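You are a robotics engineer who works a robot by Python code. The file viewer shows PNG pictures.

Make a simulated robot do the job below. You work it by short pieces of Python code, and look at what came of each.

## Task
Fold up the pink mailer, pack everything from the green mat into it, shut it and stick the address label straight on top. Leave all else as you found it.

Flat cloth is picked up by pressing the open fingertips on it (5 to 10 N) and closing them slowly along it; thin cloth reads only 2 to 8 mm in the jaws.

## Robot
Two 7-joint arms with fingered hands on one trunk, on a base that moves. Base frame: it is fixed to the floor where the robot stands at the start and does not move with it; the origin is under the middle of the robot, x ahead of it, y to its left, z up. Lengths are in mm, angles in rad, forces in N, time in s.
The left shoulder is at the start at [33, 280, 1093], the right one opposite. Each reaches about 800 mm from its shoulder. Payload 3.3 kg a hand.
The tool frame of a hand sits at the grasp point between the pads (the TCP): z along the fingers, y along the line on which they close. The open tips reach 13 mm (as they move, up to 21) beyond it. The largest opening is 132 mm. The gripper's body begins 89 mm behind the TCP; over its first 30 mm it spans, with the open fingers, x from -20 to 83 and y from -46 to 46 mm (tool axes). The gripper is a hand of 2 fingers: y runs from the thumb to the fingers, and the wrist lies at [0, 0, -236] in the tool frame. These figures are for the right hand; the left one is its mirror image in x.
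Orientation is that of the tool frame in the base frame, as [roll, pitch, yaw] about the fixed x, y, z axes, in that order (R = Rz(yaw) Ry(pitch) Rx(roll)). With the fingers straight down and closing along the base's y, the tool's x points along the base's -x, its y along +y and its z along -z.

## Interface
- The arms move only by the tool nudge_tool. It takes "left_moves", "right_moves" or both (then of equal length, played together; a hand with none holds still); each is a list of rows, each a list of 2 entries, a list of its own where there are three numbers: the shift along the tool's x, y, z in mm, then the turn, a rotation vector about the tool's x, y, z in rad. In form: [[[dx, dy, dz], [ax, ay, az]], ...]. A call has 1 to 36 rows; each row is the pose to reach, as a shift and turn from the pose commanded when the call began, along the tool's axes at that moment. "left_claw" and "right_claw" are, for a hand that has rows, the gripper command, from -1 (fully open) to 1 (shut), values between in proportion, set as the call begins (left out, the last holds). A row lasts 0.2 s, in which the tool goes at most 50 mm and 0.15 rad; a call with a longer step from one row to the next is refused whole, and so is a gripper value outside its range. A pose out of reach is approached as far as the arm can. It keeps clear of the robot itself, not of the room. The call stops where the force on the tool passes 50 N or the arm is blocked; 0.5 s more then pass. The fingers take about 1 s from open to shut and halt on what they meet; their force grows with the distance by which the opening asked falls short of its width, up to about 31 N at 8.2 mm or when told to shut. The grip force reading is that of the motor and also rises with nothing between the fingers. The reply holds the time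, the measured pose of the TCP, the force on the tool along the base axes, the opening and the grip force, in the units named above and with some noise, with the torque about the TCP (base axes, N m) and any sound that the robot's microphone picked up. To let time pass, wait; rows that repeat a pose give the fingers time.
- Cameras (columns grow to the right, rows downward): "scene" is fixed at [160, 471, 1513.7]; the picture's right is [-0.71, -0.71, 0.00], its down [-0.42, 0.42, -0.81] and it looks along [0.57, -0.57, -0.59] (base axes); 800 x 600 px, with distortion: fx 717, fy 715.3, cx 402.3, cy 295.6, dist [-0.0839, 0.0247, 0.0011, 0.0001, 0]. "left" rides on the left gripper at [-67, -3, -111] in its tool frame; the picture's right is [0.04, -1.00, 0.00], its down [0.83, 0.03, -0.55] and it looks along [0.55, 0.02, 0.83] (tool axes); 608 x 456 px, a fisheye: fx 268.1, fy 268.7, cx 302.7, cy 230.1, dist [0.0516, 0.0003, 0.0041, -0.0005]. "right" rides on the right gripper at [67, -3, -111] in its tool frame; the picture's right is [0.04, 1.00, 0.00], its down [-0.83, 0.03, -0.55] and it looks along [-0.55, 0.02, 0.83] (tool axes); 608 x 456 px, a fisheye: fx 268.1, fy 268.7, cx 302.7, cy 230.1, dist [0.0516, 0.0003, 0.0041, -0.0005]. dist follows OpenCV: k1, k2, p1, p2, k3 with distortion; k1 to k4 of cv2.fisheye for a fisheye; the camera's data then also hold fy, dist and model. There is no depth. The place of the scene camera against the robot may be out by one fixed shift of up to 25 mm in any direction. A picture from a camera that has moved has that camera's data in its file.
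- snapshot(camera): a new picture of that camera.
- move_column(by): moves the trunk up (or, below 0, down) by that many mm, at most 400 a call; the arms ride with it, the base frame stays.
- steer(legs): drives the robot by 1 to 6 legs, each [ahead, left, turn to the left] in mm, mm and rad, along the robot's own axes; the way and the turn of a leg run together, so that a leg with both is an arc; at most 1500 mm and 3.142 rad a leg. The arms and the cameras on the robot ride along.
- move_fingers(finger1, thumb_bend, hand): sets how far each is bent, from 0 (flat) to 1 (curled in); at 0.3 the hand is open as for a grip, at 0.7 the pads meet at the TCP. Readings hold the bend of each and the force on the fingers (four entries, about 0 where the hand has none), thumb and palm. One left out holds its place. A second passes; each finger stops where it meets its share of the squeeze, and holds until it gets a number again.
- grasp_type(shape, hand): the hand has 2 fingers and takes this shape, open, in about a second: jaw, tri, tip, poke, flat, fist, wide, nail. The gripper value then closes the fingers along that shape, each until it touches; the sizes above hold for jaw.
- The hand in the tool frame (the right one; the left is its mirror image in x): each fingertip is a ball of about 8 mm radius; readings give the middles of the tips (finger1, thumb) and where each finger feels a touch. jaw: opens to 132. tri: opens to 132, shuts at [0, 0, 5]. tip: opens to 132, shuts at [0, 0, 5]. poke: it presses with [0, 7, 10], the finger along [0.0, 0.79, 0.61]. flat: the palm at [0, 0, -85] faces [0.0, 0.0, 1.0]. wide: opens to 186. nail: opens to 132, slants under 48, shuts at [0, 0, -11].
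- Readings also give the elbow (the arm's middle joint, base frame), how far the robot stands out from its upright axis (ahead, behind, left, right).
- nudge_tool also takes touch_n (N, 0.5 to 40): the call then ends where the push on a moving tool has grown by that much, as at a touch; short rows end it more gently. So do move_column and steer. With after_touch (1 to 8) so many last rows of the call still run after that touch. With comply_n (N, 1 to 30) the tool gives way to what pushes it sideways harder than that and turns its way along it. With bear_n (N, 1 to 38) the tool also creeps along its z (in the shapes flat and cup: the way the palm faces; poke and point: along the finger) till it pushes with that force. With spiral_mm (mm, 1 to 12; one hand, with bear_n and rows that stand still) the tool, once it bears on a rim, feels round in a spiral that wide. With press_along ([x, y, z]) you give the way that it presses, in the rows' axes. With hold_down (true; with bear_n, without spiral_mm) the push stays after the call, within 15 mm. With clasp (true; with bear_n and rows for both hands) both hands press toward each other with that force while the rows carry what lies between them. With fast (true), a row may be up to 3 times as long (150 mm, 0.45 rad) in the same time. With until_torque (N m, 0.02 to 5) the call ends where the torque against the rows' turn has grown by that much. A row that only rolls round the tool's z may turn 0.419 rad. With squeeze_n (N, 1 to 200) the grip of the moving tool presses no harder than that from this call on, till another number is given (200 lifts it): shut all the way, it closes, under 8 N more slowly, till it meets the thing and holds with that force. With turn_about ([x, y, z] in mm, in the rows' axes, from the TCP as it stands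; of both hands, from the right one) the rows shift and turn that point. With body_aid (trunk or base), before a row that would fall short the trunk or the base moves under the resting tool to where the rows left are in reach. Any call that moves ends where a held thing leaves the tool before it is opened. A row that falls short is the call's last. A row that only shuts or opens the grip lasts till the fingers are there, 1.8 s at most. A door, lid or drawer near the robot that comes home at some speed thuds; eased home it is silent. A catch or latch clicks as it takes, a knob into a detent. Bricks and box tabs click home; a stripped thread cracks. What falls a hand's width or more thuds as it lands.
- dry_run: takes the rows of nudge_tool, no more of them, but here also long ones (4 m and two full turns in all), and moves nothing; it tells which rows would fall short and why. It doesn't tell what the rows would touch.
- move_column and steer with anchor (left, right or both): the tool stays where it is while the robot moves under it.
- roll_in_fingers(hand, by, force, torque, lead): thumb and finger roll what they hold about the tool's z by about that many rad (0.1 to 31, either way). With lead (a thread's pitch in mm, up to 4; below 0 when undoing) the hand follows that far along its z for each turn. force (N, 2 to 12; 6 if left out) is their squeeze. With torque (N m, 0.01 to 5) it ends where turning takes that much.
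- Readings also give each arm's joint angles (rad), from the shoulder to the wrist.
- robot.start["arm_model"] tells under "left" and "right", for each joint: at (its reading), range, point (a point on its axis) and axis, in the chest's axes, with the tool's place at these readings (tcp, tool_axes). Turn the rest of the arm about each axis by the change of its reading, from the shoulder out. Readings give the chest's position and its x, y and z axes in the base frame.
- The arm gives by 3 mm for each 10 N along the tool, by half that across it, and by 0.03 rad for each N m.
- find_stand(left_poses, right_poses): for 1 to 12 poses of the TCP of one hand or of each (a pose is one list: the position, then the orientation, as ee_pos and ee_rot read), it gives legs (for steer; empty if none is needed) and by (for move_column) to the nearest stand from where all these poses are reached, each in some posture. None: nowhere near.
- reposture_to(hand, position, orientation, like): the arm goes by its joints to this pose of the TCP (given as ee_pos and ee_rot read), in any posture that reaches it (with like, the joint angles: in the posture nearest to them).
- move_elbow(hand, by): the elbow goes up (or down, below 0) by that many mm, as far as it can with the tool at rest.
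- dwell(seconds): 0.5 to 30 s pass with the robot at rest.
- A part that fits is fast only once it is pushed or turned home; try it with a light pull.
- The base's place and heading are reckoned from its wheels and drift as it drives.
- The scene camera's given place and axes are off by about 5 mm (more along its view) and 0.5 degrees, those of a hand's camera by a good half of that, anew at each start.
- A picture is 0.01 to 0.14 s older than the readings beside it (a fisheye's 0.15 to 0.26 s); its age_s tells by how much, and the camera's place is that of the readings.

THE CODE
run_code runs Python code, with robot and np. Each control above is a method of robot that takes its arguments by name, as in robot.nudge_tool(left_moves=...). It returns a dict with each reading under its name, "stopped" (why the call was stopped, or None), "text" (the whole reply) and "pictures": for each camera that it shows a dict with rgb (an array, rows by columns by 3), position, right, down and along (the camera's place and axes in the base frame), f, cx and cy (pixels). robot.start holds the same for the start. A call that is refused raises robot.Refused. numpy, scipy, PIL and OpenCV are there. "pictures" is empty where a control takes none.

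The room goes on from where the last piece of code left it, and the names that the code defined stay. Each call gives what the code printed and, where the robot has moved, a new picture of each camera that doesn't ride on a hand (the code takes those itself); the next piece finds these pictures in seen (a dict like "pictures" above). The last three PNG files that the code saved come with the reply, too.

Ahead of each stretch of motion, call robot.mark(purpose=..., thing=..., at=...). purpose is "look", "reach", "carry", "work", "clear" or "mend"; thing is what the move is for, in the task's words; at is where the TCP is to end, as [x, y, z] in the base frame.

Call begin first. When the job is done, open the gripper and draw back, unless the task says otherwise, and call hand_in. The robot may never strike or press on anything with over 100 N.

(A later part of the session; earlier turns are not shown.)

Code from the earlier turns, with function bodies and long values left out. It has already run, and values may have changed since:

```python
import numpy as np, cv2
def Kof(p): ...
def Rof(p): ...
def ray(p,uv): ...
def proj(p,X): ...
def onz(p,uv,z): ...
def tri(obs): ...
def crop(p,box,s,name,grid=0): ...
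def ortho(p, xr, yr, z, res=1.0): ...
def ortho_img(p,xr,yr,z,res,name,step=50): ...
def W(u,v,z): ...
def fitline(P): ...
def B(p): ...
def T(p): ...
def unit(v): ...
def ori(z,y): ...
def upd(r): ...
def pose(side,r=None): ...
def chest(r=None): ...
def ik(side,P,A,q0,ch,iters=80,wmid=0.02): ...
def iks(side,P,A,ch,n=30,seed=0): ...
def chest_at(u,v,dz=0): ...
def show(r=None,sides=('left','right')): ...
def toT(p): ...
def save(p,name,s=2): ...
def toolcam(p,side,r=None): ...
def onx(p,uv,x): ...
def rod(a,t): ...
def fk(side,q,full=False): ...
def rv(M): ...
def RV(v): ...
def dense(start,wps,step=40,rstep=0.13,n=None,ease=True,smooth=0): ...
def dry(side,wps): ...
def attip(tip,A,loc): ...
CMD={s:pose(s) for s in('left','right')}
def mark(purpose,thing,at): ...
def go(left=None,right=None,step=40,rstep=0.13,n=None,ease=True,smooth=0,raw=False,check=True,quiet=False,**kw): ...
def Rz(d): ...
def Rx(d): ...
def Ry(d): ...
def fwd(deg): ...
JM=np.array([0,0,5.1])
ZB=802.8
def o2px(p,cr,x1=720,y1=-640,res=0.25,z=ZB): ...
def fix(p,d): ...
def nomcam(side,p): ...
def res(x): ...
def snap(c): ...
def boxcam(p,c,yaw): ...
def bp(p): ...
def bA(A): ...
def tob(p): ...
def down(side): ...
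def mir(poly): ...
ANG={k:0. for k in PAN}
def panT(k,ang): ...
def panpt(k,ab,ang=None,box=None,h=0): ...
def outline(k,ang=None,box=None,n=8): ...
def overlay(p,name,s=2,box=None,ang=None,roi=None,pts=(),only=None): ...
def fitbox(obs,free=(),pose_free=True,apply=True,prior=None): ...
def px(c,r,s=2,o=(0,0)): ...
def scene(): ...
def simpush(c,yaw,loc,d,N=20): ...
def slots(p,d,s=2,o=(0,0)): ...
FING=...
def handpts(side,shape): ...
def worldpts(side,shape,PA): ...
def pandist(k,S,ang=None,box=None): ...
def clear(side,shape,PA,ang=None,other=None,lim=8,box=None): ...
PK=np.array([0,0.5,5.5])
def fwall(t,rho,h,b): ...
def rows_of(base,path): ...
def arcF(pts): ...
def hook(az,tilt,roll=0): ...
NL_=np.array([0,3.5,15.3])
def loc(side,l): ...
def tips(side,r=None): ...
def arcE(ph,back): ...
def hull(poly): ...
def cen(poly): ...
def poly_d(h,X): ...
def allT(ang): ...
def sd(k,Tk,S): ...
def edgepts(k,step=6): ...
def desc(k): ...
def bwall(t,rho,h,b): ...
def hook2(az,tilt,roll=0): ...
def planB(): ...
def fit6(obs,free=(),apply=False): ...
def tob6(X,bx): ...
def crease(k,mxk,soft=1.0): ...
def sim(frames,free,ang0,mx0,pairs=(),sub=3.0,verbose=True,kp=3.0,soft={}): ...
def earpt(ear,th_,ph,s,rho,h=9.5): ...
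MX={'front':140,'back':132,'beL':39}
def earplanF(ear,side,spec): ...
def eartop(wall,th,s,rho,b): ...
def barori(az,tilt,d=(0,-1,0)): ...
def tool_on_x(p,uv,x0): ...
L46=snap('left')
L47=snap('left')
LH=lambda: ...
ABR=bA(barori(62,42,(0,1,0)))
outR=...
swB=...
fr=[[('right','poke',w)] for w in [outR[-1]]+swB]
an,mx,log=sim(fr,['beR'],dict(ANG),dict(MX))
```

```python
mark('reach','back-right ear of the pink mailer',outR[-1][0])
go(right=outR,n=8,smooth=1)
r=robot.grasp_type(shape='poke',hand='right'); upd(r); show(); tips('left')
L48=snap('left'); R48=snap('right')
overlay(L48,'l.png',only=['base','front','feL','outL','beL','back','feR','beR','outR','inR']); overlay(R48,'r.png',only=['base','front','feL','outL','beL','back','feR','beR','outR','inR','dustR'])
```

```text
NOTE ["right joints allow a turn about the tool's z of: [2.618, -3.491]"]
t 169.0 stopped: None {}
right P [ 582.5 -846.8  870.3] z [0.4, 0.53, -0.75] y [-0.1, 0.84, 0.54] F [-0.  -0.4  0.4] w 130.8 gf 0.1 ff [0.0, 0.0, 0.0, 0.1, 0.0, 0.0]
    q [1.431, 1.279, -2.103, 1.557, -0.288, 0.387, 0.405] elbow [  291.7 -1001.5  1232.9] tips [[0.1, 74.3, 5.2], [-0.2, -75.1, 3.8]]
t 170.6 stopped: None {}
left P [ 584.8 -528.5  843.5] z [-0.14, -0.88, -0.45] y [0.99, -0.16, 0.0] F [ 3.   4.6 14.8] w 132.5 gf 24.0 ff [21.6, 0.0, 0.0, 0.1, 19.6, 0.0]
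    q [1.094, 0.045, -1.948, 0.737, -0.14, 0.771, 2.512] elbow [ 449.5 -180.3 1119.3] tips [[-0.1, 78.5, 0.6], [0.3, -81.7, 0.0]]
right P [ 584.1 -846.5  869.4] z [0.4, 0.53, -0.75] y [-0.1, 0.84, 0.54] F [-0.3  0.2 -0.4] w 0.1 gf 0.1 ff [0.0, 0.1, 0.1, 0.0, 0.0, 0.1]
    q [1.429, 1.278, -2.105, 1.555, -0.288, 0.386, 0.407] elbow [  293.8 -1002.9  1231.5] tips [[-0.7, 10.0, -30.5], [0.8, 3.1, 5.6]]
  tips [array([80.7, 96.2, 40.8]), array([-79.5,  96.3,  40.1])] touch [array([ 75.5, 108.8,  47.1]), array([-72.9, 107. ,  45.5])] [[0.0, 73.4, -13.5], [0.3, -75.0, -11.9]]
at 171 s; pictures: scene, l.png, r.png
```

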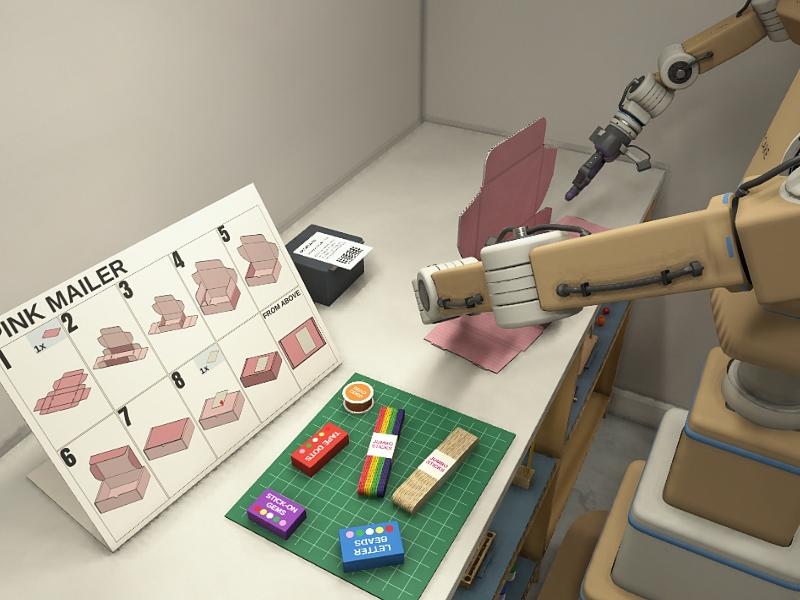

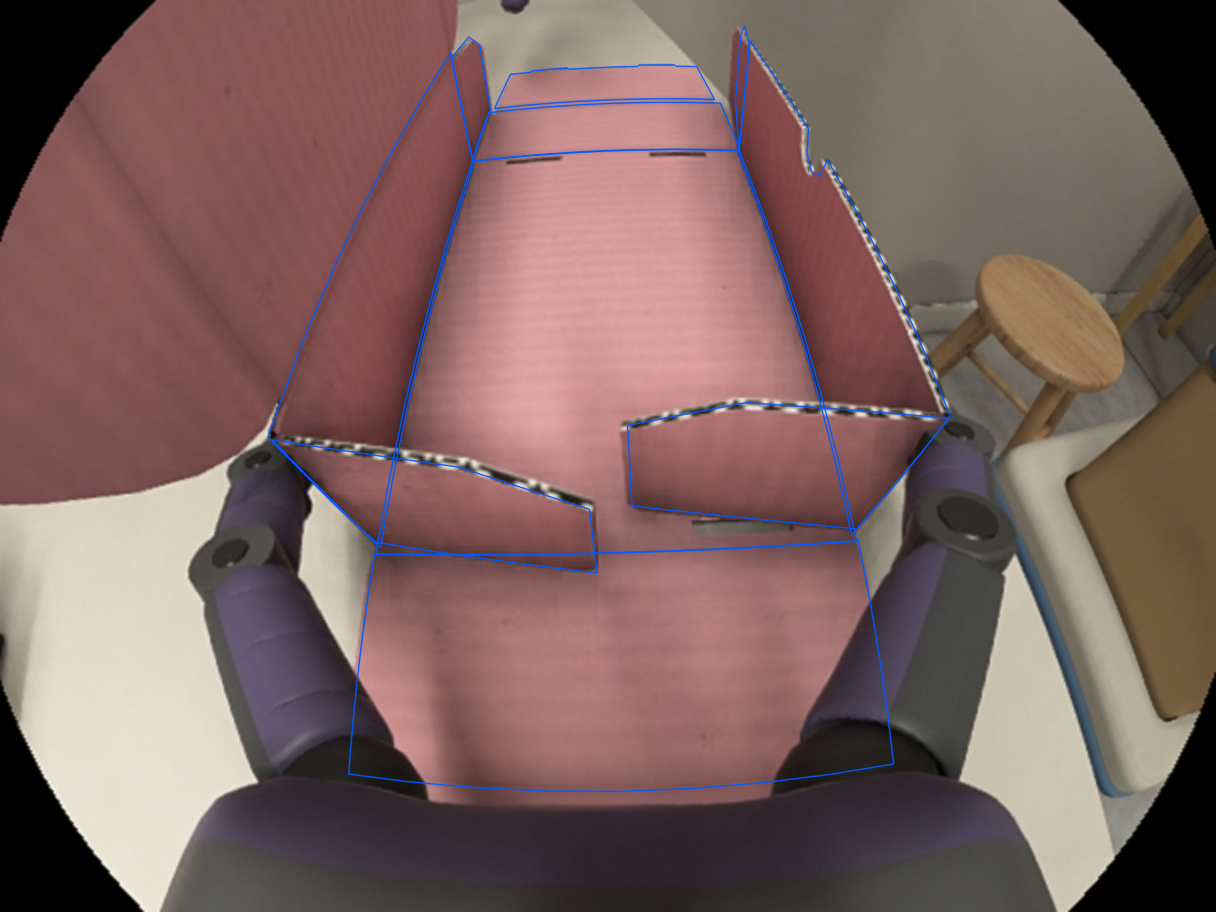

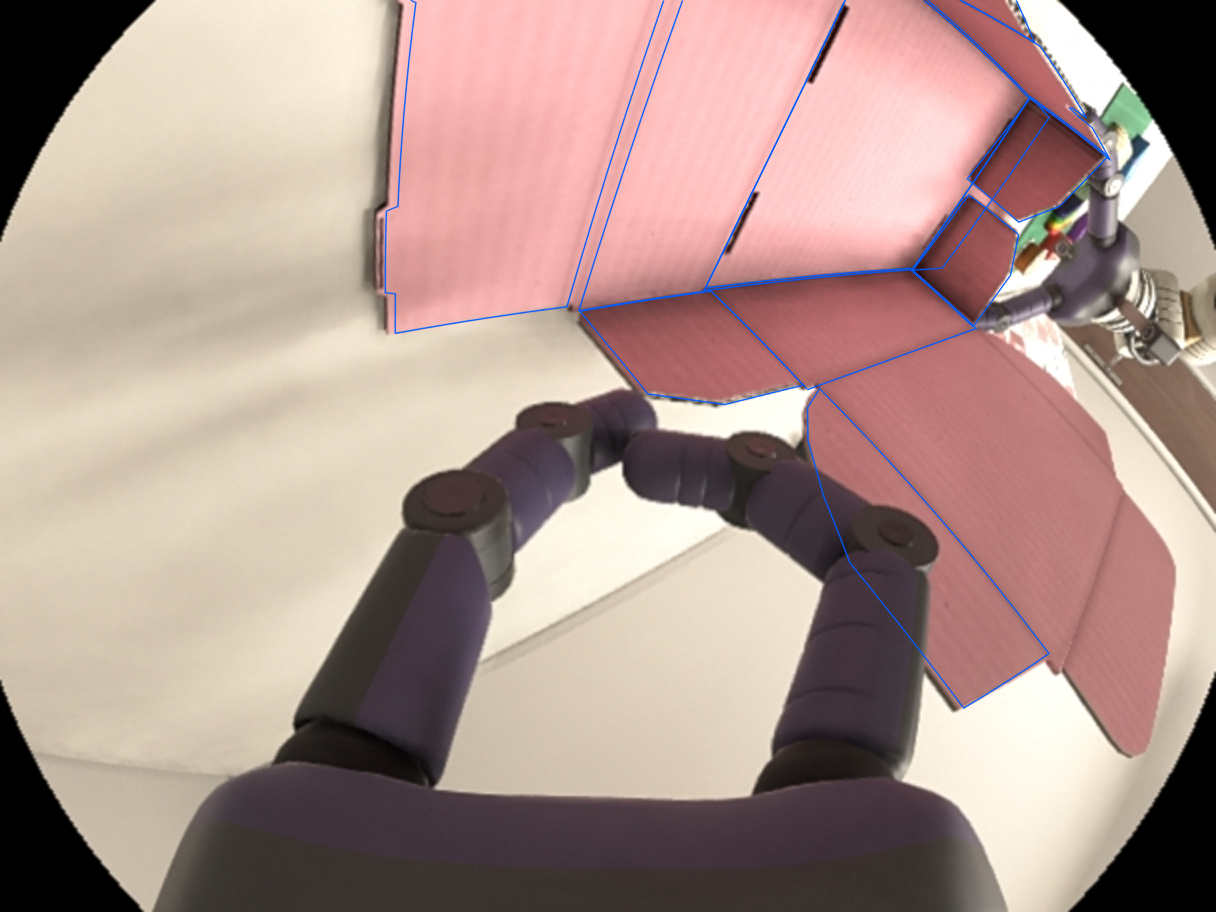

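```python
swB=[attip(bp((90,-197,42)),ABR,PK),attip(earpt('beR',91,-2,57,36,11),ABR,PK),attip(earpt('beR',91,20,56,35,9.3),ABR,PK)]+[attip(earpt('beR',91,ph,54,35,9.3),ABR,PK) for ph in (45,70,95,120,145,162,171)]
mark('work','fold the back-right ear of the pink mailer in',swB[-1][0])
go(right=swB,n=17,smooth=1)
tips('right'); show(sides=('left',))
L49=snap('left'); R49=snap('right'); an=dict(ANG); an['beR']=170
overlay(L49,'l.png',ang=an,only=['base','front','feL','outL','beL','back','feR','beR','outR','inR']); overlay(R49,'r.png',ang=an,only=['base','front','back','feR','beR','outR','inR','dustR'])
```

```text
NOTE ["right joints allow a turn about the tool's z of: [2.618, -3.665]"]
t 175.2 stopped: None {}
right P [ 609.2 -694.5  838.4] z [0.4, 0.53, -0.75] y [-0.1, 0.84, 0.54] F [-0.7  0.8  0.8] w 0.1 gf 0.1 ff [0.2, 0.0, 0.1, 0.1, 0.6, 0.0]
    q [1.306, 0.956, -2.058, 1.686, -0.178, -0.016, 0.613] elbow [ 366.6 -953.9 1201.9] tips [[0.0, 11.2, -33.4], [-0.2, 0.1, 4.5]]
  tips [array([ 40.1, -73.9,  66.7]), array([ 54.4, -60.8,  32.4])] touch [None, array([ 63.3, -60.3,  32.1])] [None, [-8.3, -1.7, 7.7]]
t 175.2 stopped: None {}
left P [ 583.6 -528.3  843.5] z [-0.14, -0.88, -0.45] y [0.99, -0.16, 0.01] F [ 1.2  5.9 14.6] w 130.6 gf 24.1 ff [24.3, 0.0, 0.1, 0.0, 24.6, 0.0]
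    q [1.091, 0.04, -1.95, 0.728, -0.138, 0.777, 2.508] elbow [ 449.8 -183.5 1117.9] tips [[-0.4, 78.1, 0.8], [0.3, -81.7, 0.0]]
at 175 s; pictures: scene, l.png, r.png
```

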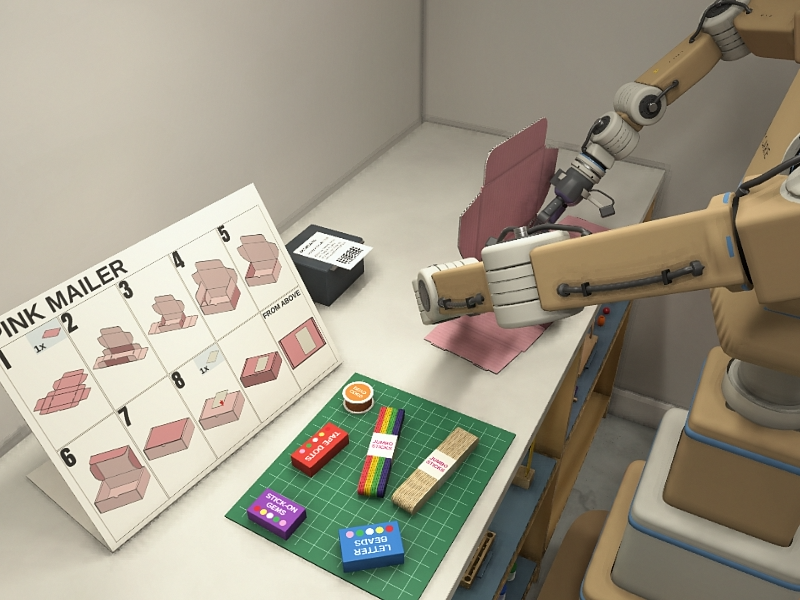

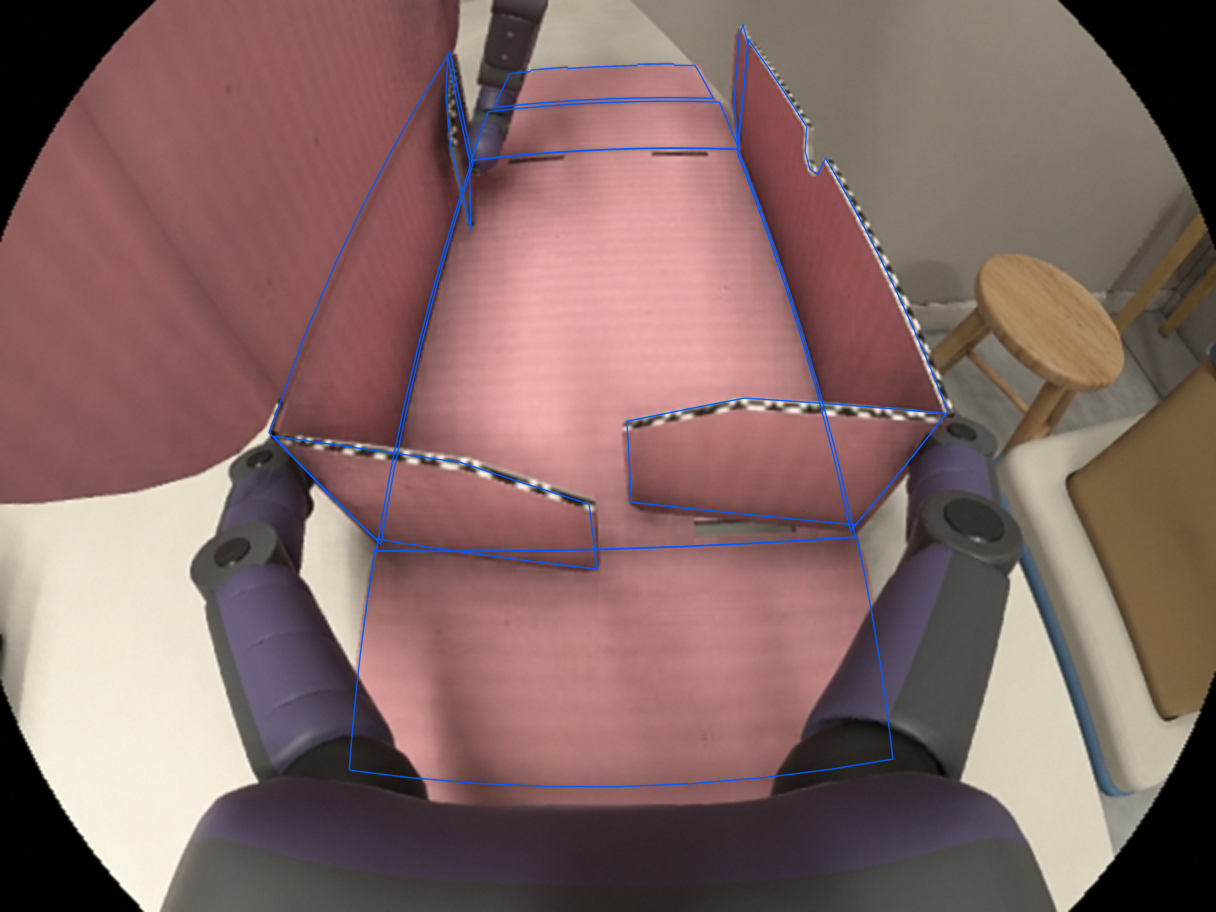

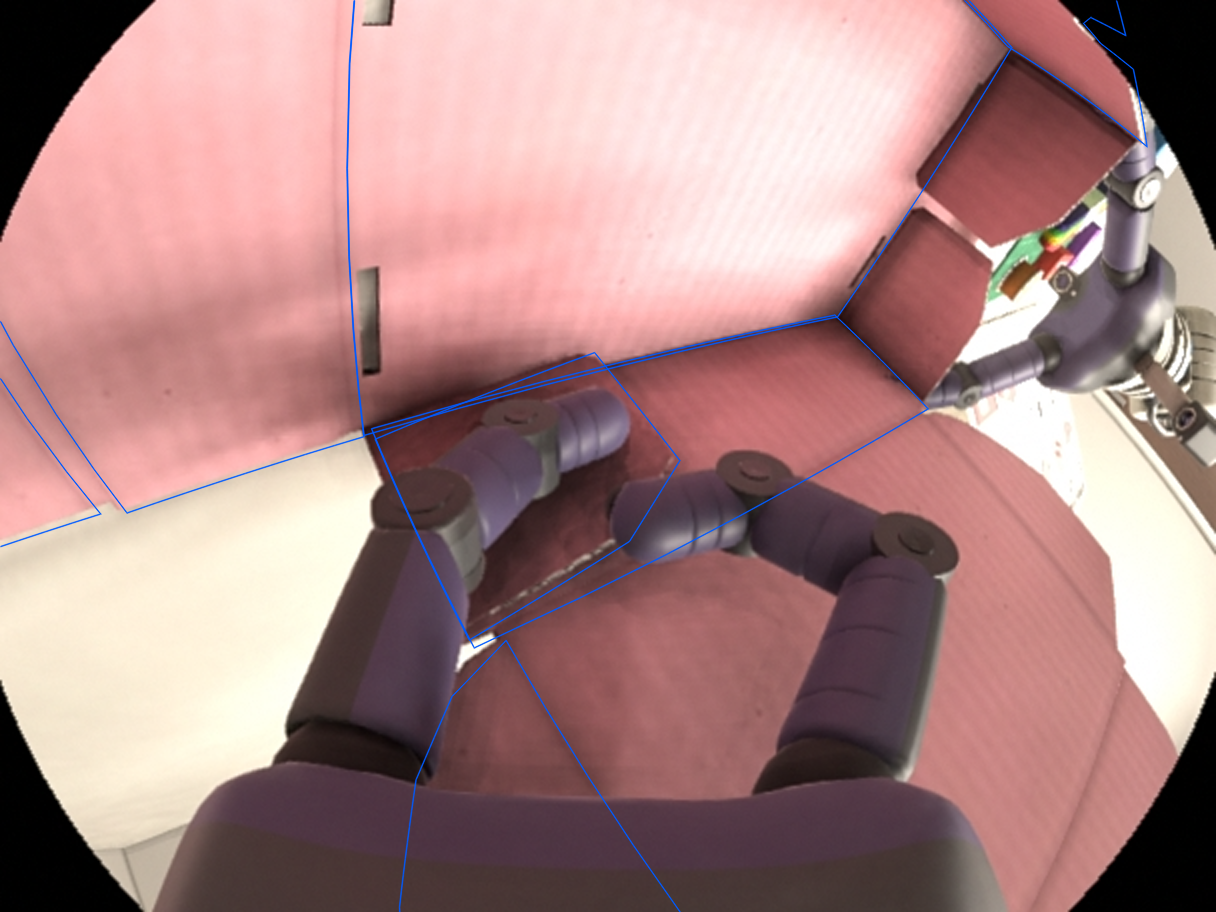

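```python
MX['beR']=171
AFR=bA(hook2(95,42,0))
print(AFR)
retB=[attip(earpt('beR',91,ph,54,35,9.3),ABR,PK) for ph in (150,125,100,82)]
trn=[attip(bp((-5,-172,37)),bA(barori(76,42,(0,1,0))),PK),attip(bp((-52,-202,36)),bA(barori(88,42,(0,1,0))),PK),attip(bp((-92,-198,34)),AFR,PK)]
swF=[attip(earpt('feR',91.5,-11,56,30,12),AFR,PK),attip(earpt('feR',91.5,15,55,30,9.3),AFR,PK)]+[attip(earpt('feR',91.5,ph,54,30,9.3),AFR,PK) for ph in (45,70,95,120,145,162,171)]
ANG['beR']=90
fr=[[('right','poke',w)] for w in retB[-1:]+trn+swF]
an,mx,log=sim(fr,['feR'],dict(ANG),dict(MX))
for ph,w in zip((-9,-9,-9,-9,15,45,70,95,120,145,162,171),trn+swF):
    a2=dict(ANG); a2['feR']=ph
    print(ph,tob(w[0]),clear('right','poke',w,a2,other=LH(),lim=12))
print(dry('right',retB+trn+swF))
```

```text
[[-1.   0.1  0. ]
 [ 0.1  0.7  0.7]
 [ 0.   0.7 -0.7]]
{'feR': 0} {} low 26.0
{'feR': 0} {} low 28.6
{'feR': 0} {} low 27.0
{'feR': 0} {} low 25.0
{'feR': 0} {} low 20.7
{'feR': 14} {'rth-feR': 1.5} low 20.0
{'feR': 44} {'rth-feR': 1.5} low 19.3
{'feR': 69} {'rth-feR': 1.2} low 18.9
{'feR': 94} {'rth-feR': 1.0} low 18.7
{'feR': 119} {'rth-feR': 0.9} low 18.8
{'feR': 144} {'rth-feR': 0.9} low 19.2
{'feR': 161} {'rth-feR': 1.0} low 19.5
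{'feR': 170} {'rth-feR': 1.0} low 19.7
-9 [  -5.8 -176.    40.8] {}
-9 [ -52.1 -206.    39.8] {}
-9 [ -91.6 -202.    37.8] {}
-9 [ -94.  -165.9   33.5] {'th-feR': 0.1}
15 [ -66.3 -168.4   32.8] {'th-feR': 0.1, 'f1-feR': 9.7}
45 [ -40.2 -157.2   32.1] {'th-feR': 0.1, 'f1-feR': 8.7}
70 [ -24.5 -139.5   31.7] {'th-feR': 0.1, 'f1-feR': 8.6}
95 [ -17.8 -116.8   31.5] {'th-feR': 0.1, 'f1-feR': 8.9}
120 [-21.4 -93.4  31.6] {'th-feR': 0.1, 'f1-feR': 9.3}
145 [-34.4 -73.7  31.9] {'th-feR': 0.1, 'f1-feR': 8.0}
162 [-47.6 -64.3  32.3] {'th-feR': 0.1, 'f1-feR': 6.3}
171 [-55.5 -61.   32.5] {'th-front': 8.5, 'th-feR': 0.1, 'f1-front': 8.6, 'f1-feR': 4.8}
every row is in reach
right fingertips at the last pose, as now bent (base frame): [[682.0, -507.0, 868.0], [678.0, -490.0, 832.0]]
at 175 s; pictures: scene
```

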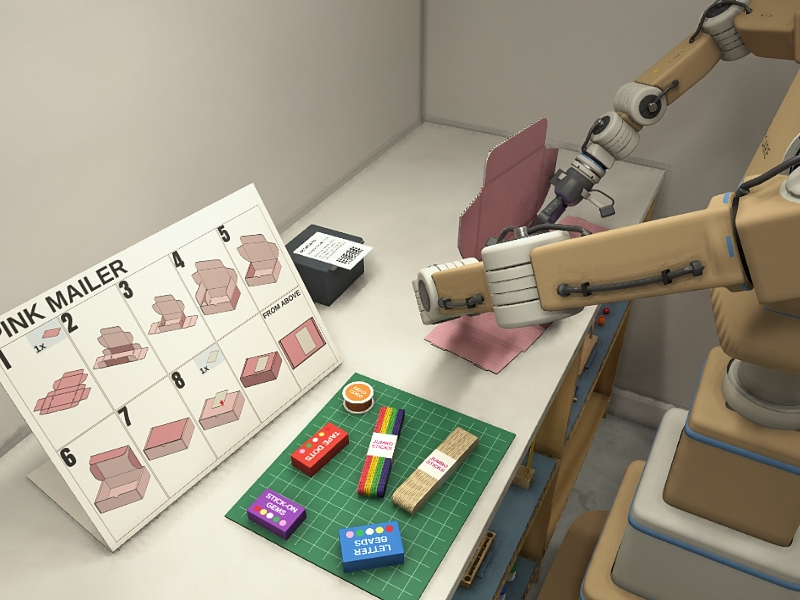

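```python
trn[2]=attip(bp((-96,-196,34)),AFR,PK)
swF[0]=attip(earpt('feR',91.5,-11,57,30,14),AFR,PK)
mark('reach','front-right ear of the pink mailer',swF[0][0])
go(right=retB+trn+swF[:1],n=16,smooth=1,quiet=True)
L50=snap('left')
overlay(L50,'l0.png',only=['base','front','feL','outL','beL','back','feR','beR','outR','inR'])
print(tob(pose('right')[0]),tob(CMD['right'][0]))
mark('work','fold the front-right ear of the pink mailer in',swF[-1][0])
go(right=swF[1:],n=13,smooth=1)
tips('right'); show(sides=('left',))
L51=snap('left'); R51=snap('right'); an=dict(ANG); an['feR']=170
overlay(L51,'l.png',ang=an,only=['base','front','feL','outL','beL','back','feR','beR','outR','inR']); overlay(R51,'r.png',ang=an,only=['base','front','back','feR','beR','outR','inR','dustR'])
```

```text
NOTE ["right joints allow a turn about the tool's z of: [2.443, -3.491]"]
[ -96.9 -168.    32.9] [ -96.2 -166.5   33.6]
NOTE ["right joints allow a turn about the tool's z of: [2.443, -3.84]"]
t 181.9 stopped: None {}
right P [ 499.2 -675.6  835.2] z [0.05, 0.66, -0.75] y [0.06, 0.75, 0.66] F [-0.1 -0.9  0.1] w 0.1 gf 0.0 ff [0.0, 0.1, 0.0, 0.1, 0.5, 0.0]
    q [1.265, 1.026, -1.995, 1.749, -0.424, 0.274, 0.731] elbow [ 347.9 -965.  1198.8] tips [[0.0, 11.2, -33.4], [-0.2, 0.1, 4.5]]
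  tips [array([-57.5, -76.2,  64.8]), array([-58.7, -59.4,  29.1])] touch [None, array([-66.6, -58. ,  28.8])] [None, [7.5, 1.5, 6.1]]
t 181.9 stopped: None {}
left P [ 583.7 -528.6  843.3] z [-0.14, -0.88, -0.45] y [0.99, -0.16, 0.0] F [ 1.9  5.7 14. ] w 131.2 gf 24.3 ff [24.6, 0.0, 0.0, 0.1, 23.9, 0.1]
    q [1.091, 0.038, -1.951, 0.723, -0.138, 0.78, 2.508] elbow [ 448.5 -184.1 1119. ] tips [[-0.7, 78.5, 0.7], [0.0, -79.6, 0.8]]
at 182 s; pictures: scene, l0.png, l.png, r.png
```

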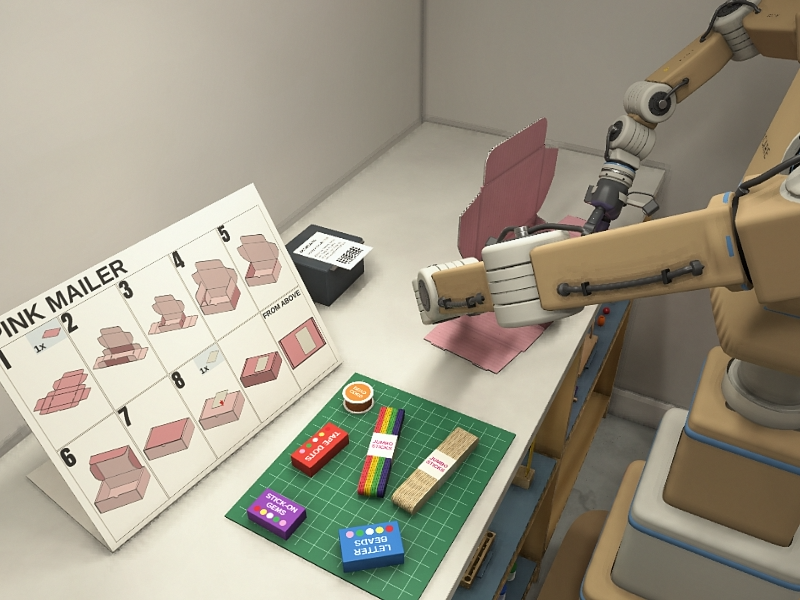

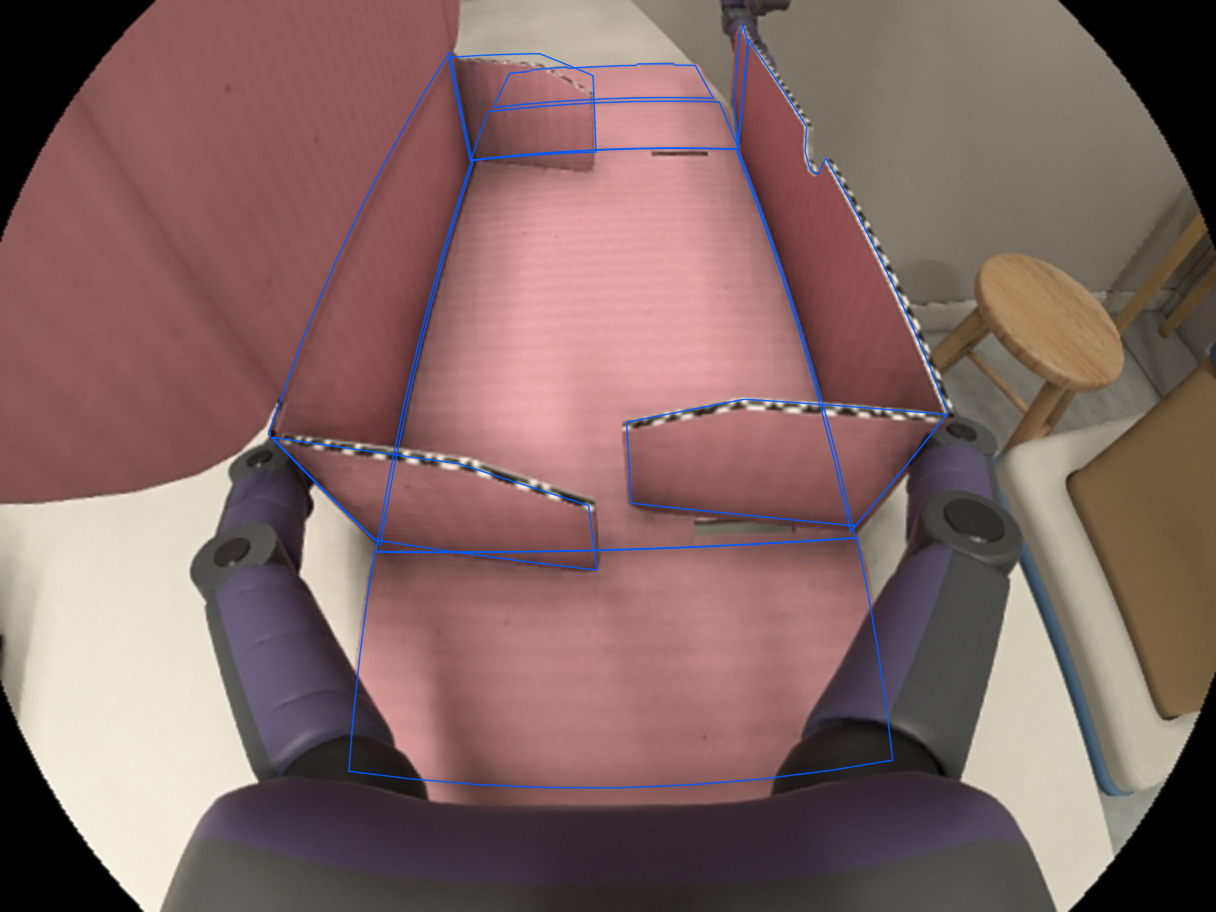

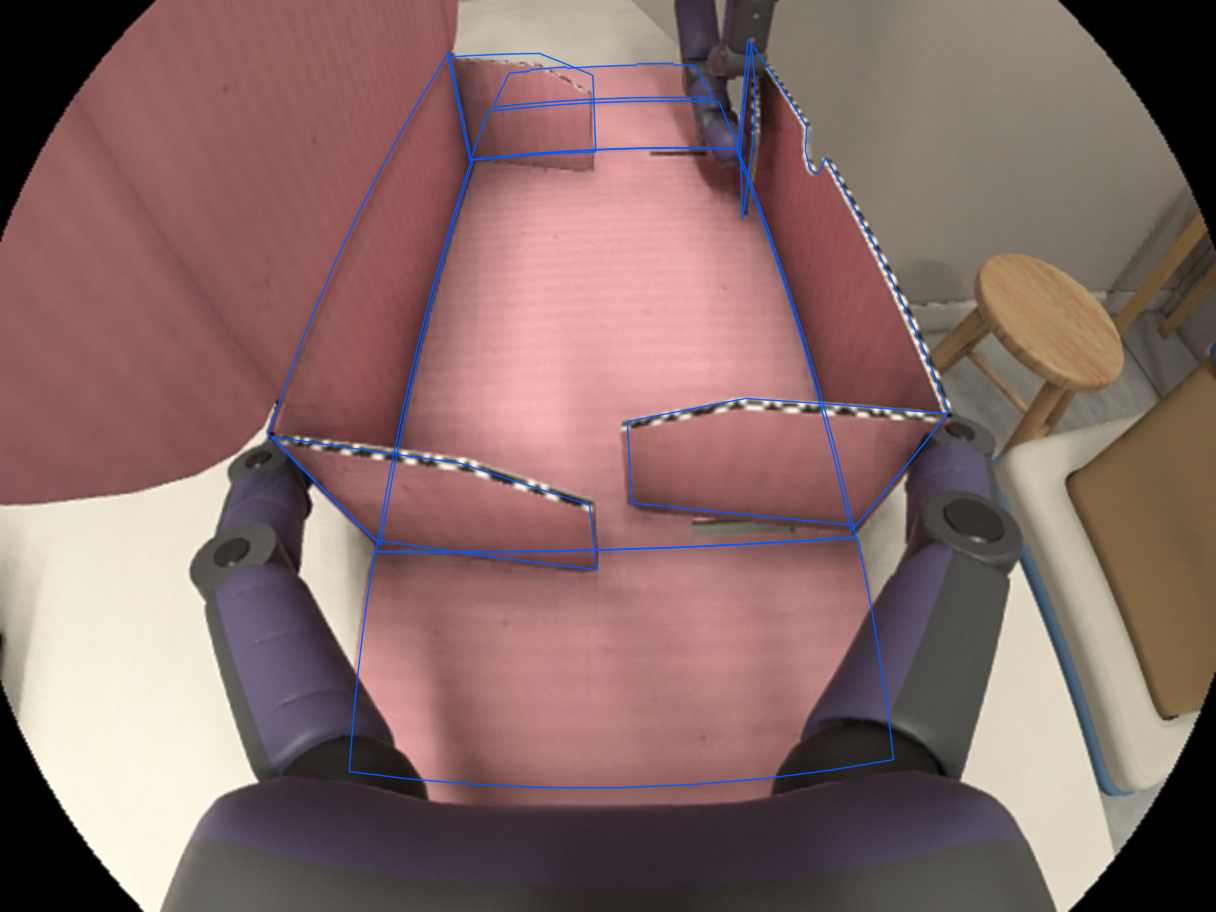

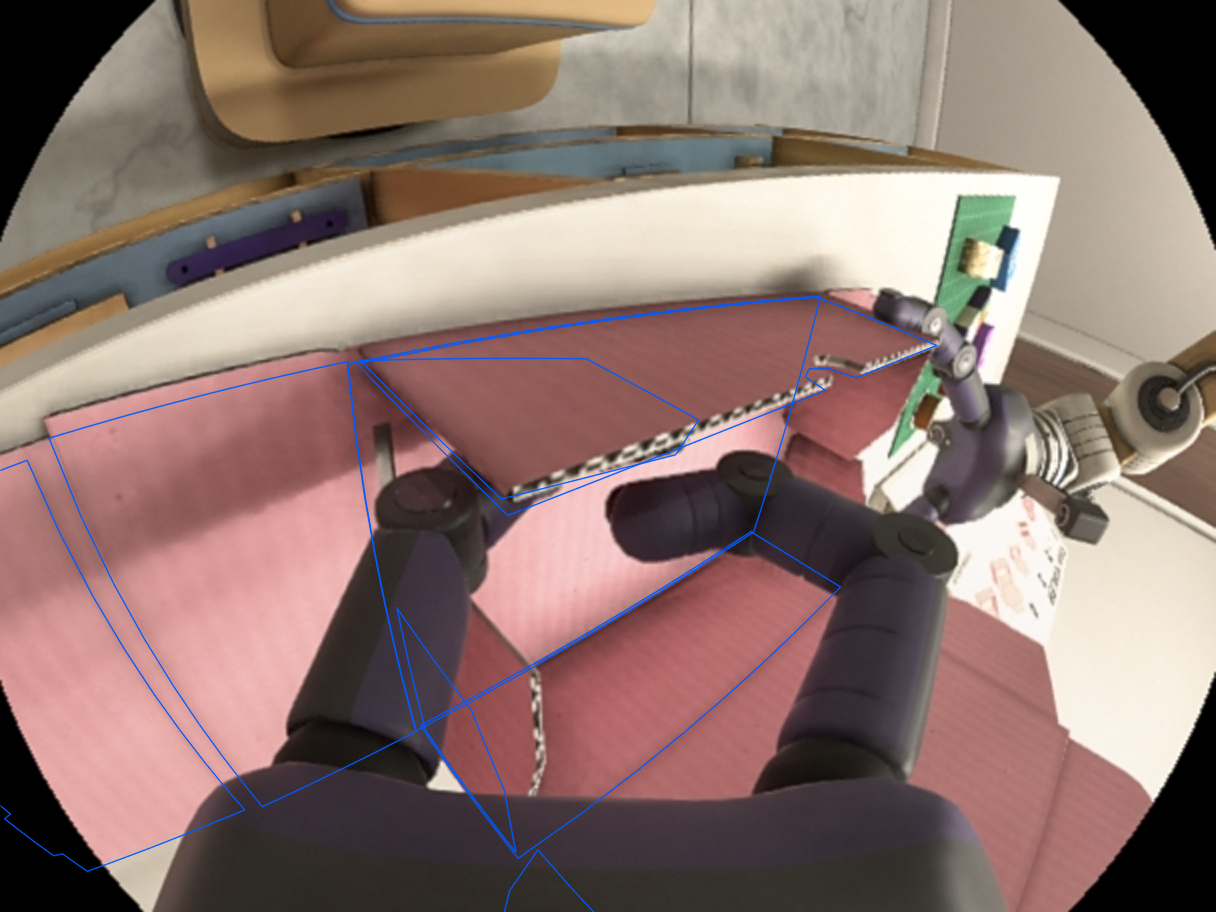

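```python
MX['feR']=174; ANG['beR']=106; ANG['feR']=106
print(hook(90,15), hook2(90,15,0))
AK=bA(hook2(90,15,0))
retF=[attip(earpt('feR',91.5,ph,54,30,9.3),AFR,PK) for ph in (150,125,100)]
toE=[attip(bp((-14,-150,34)),bA(hook2(93,36,0)),PK),attip(bp((-4,-225,26)),bA(hook2(91,22,0)),NL_),attip(bp((0,-258,7)),AK,NL_)]
for w in dense(retF[-1],toE,n=6): print(tob(w[0]),clear('right','poke',w,ANG,other=LH(),lim=12))
print(dry('right',retF+toE))
lp=(CMD['left'][0]+np.array([0,0,-1.5]),CMD['left'][1])
mark('reach','right side flap of the pink mailer',toE[-1][0])
go(right=retF+toE,left=[lp],n=14,smooth=1)
L52=snap('left'); R52=snap('right')
overlay(L52,'l.png',only=['base','front','feL','outL','beL','back','feR','beR','outR','inR']); overlay(R52,'r.png',only=['base','front','back','feR','beR','outR','inR','dustR'])
```

```text
[[-1.   0.   0. ]
 [ 0.   1.   0.3]
 [ 0.   0.3 -1. ]] [[-1.   0.   0. ]
 [ 0.   1.   0.3]
 [ 0.   0.3 -1. ]]
[ -16.2 -127.9   34. ] {}
[ -13.1 -159.6   38.2] {}
[  -9.1 -191.7   38.5] {}
[  -5.1 -223.7   38.8] {}
[  -1.6 -252.    28.5] {}
[   0.  -265.3   20.9] {'th-table': 10.3}
every row is in reach
right fingertips at the last pose, as now bent (base frame): [[765.0, -687.0, 858.0], [765.0, -688.0, 818.0]]
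NOTE ["left joints allow a turn about the tool's z of: [6.283, -1.047]", "right joints allow a turn about the tool's z of: [2.618, -3.665]"]
t 185.8 stopped: None {}
left P [ 583.5 -528.7  843.7] z [-0.14, -0.88, -0.45] y [0.99, -0.16, 0.0] F [-1.   4.5 15.9] w 130.7 gf 24.0 ff [22.9, 0.0, 0.0, 0.0, 23.9, 0.0]
    q [1.08, 0.023, -1.953, 0.688, -0.136, 0.798, 2.506] elbow [ 448.2 -188.5 1119.6] tips [[-0.4, 77.7, 0.8], [-0.3, -81.3, -0.1]]
right P [ 524.8 -885.3  823.7] z [0.04, 0.25, -0.97] y [0.16, 0.95, 0.26] F [-1.1  0.5  0.2] w 0.1 gf 0.0 ff [0.0, 0.0, 0.0, 0.1, 0.0, 0.0]
    q [1.496, 1.093, -2.119, 1.464, -0.81, 0.243, 0.562] elbow [ 344.6 -976.7 1238. ] tips [[0.0, 11.2, -33.4], [-0.2, 0.1, 4.5]]
at 186 s; pictures: scene, l.png, r.png
```

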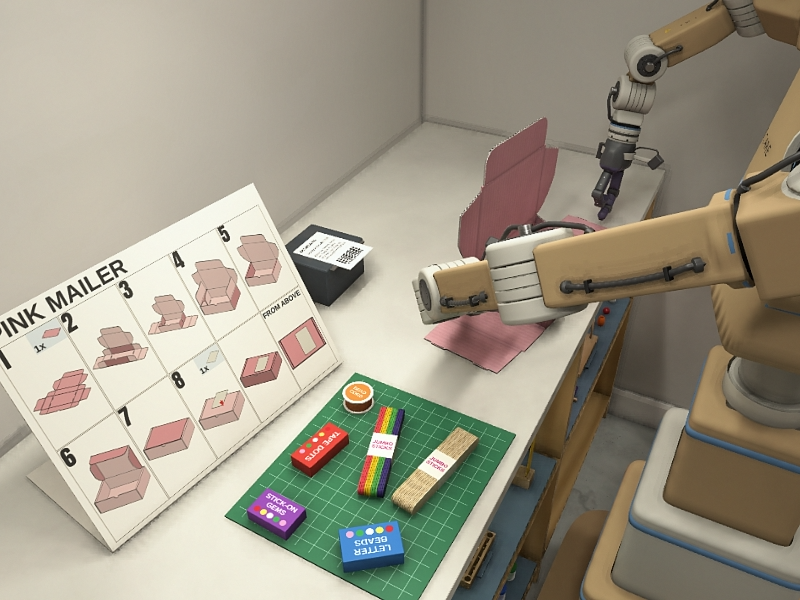

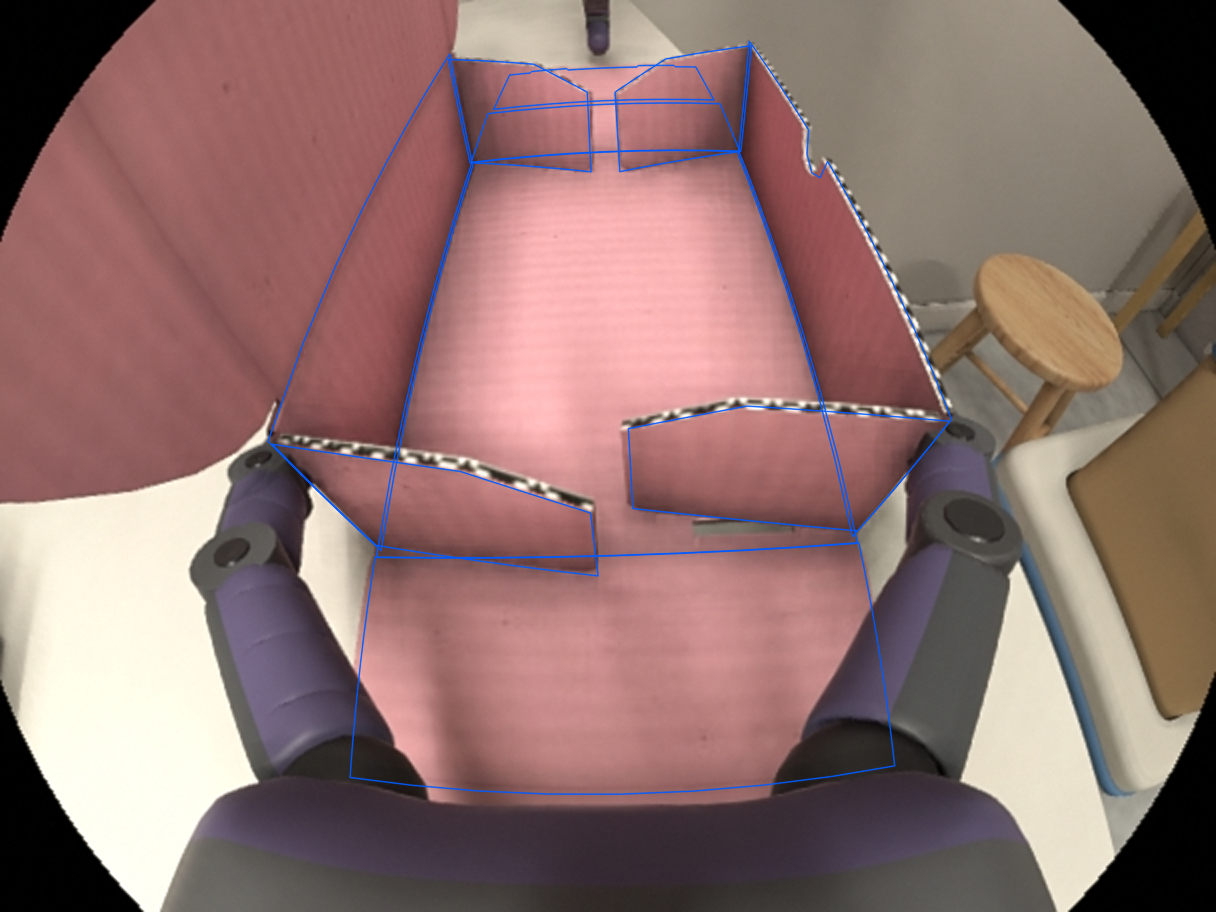

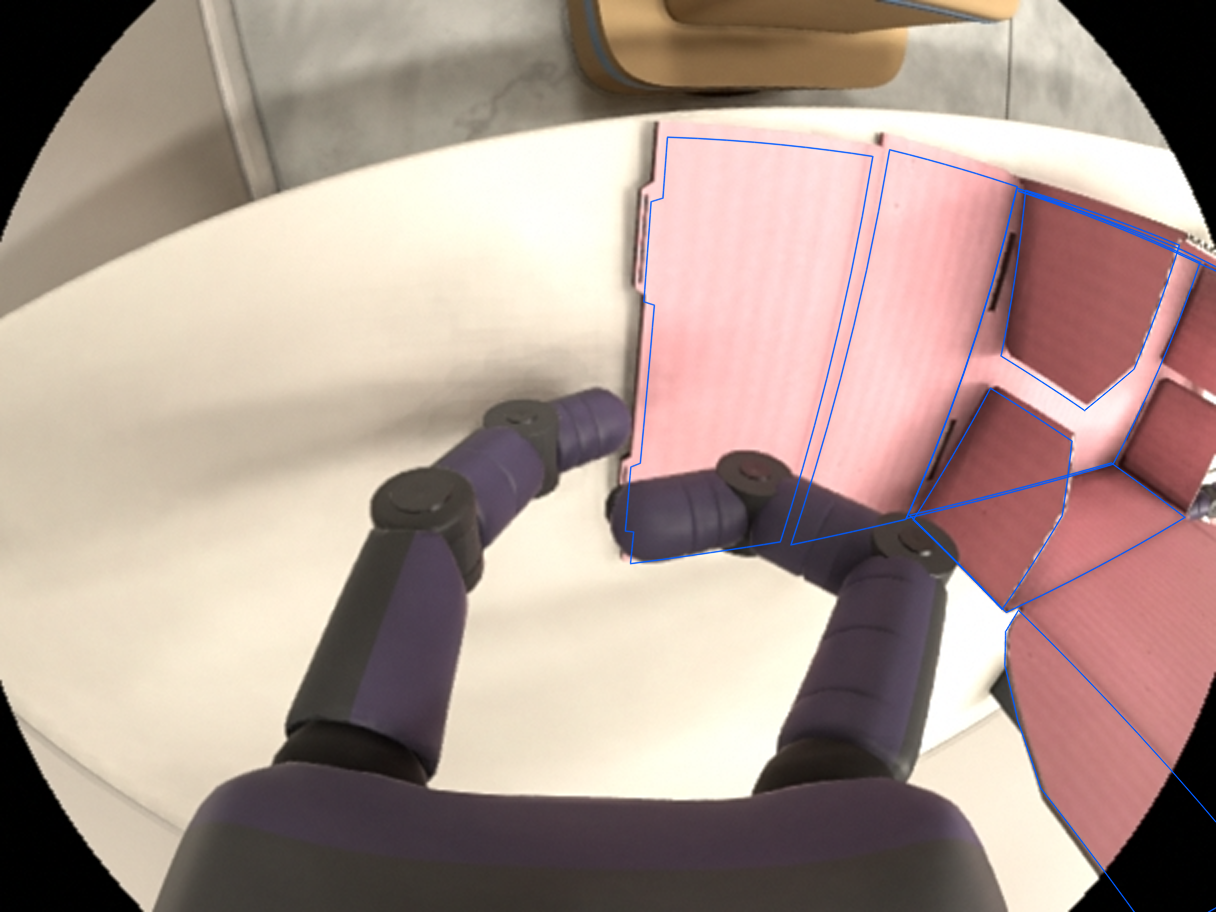

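```python
crop(R52,(290,50,460,290),5,'c.png')
for uv in ((659,123),(656,181),(646,188),(640,288),(645,296),(641,370),(635,450),(884,134),(1015,233),(993,310),(955,420),(930,478)):
    print(uv,tob(onz(R52,px(*uv),ZB)))
print(tob(pose('right')[0]+pose('right')[1]@NL_))
```

```text
Traceback (most recent call last):
  File "code105", line 4, in <module>
    print(uv,tob(onz(R52,px(*uv),ZB)))
             ~~~^^^^^^^^^^^^^^^^^^^^^
  File "code20", line 5, in tob
    def tob(p): return Rz(BOX['yaw']).T@(np.array(p,float)-BOX['c'])
                       ~~~~~~~~~~~~~~~~^^~~~~~~~~~~~~~~~~~~~~~~~~~~~
ValueError: matmul: Input operand 1 has a mismatch in its core dimension 0, with gufunc signature (n?,k),(k,m?)->(n?,m?) (size 1 is different from 3)
at 186 s; pictures: c.png
```

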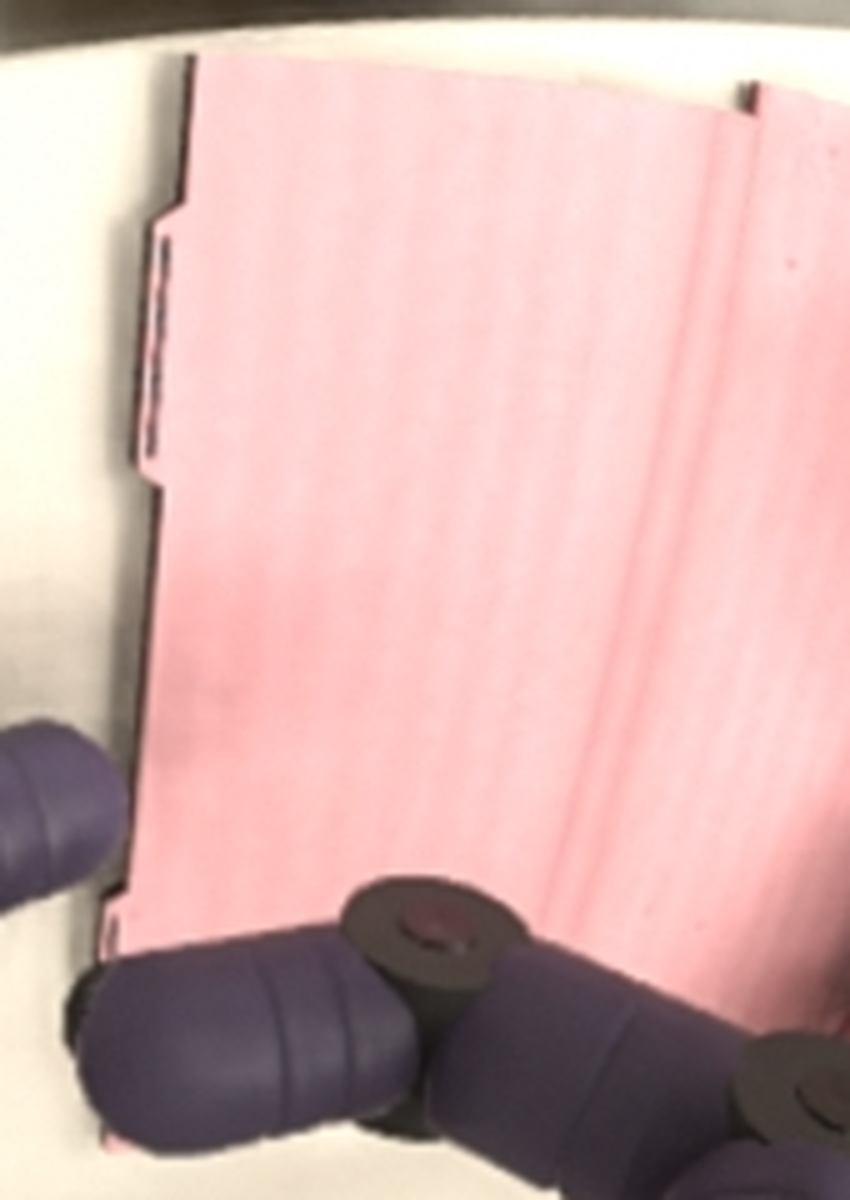

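```python
ob=lambda p,uv,z=0: tob(np.ravel(onz(p,uv,ZB+z)))
for uv in ((659,123),(656,181),(646,188),(640,288),(645,296),(641,370),(635,450),(884,134),(1015,233),(993,310),(955,420),(930,478)):
    print(uv,ob(R52,px(*uv)),ob(R52,px(*uv),3))
print(tob(pose('right')[0]+pose('right')[1]@NL_))
crop(L52,(255,10,345,60),10,'c.png')
```

```text
(659, 123) [ -71.1 -248.2    0. ] [ -71.  -249.3    3. ]
(656, 181) [ -57. -248.    0.] [ -57.3 -249.1    3. ]
(646, 188) [ -55.2 -250.4    0. ] [ -55.5 -251.5    3. ]
(640, 288) [ -29.6 -250.2    0. ] [ -30.5 -251.2    3. ]
(645, 296) [ -27.4 -248.6    0. ] [ -28.3 -249.7    3. ]
(641, 370) [  -6.2 -248.1    0. ] [  -7.6 -249.2    3. ]
(635, 450) [  20.1 -247.9    0. ] [  18.1 -249.     3. ]
(884, 134) [ -78.  -179.9    0. ] [ -77.7 -182.6    3. ]
(1015, 233) [ -57.3 -105.3    0. ] [ -57.5 -109.8    3. ]
(993, 310) [ -26.7 -105.3    0. ] [ -27.6 -109.8    3. ]
(955, 420) [  22.2 -105.2    0. ] [  20.1 -109.6    3. ]
(930, 478) [  51.7 -106.4    0. ] [  49.  -110.8    3. ]
[   0.2 -258.     7. ]
at 186 s; pictures: c.png
```

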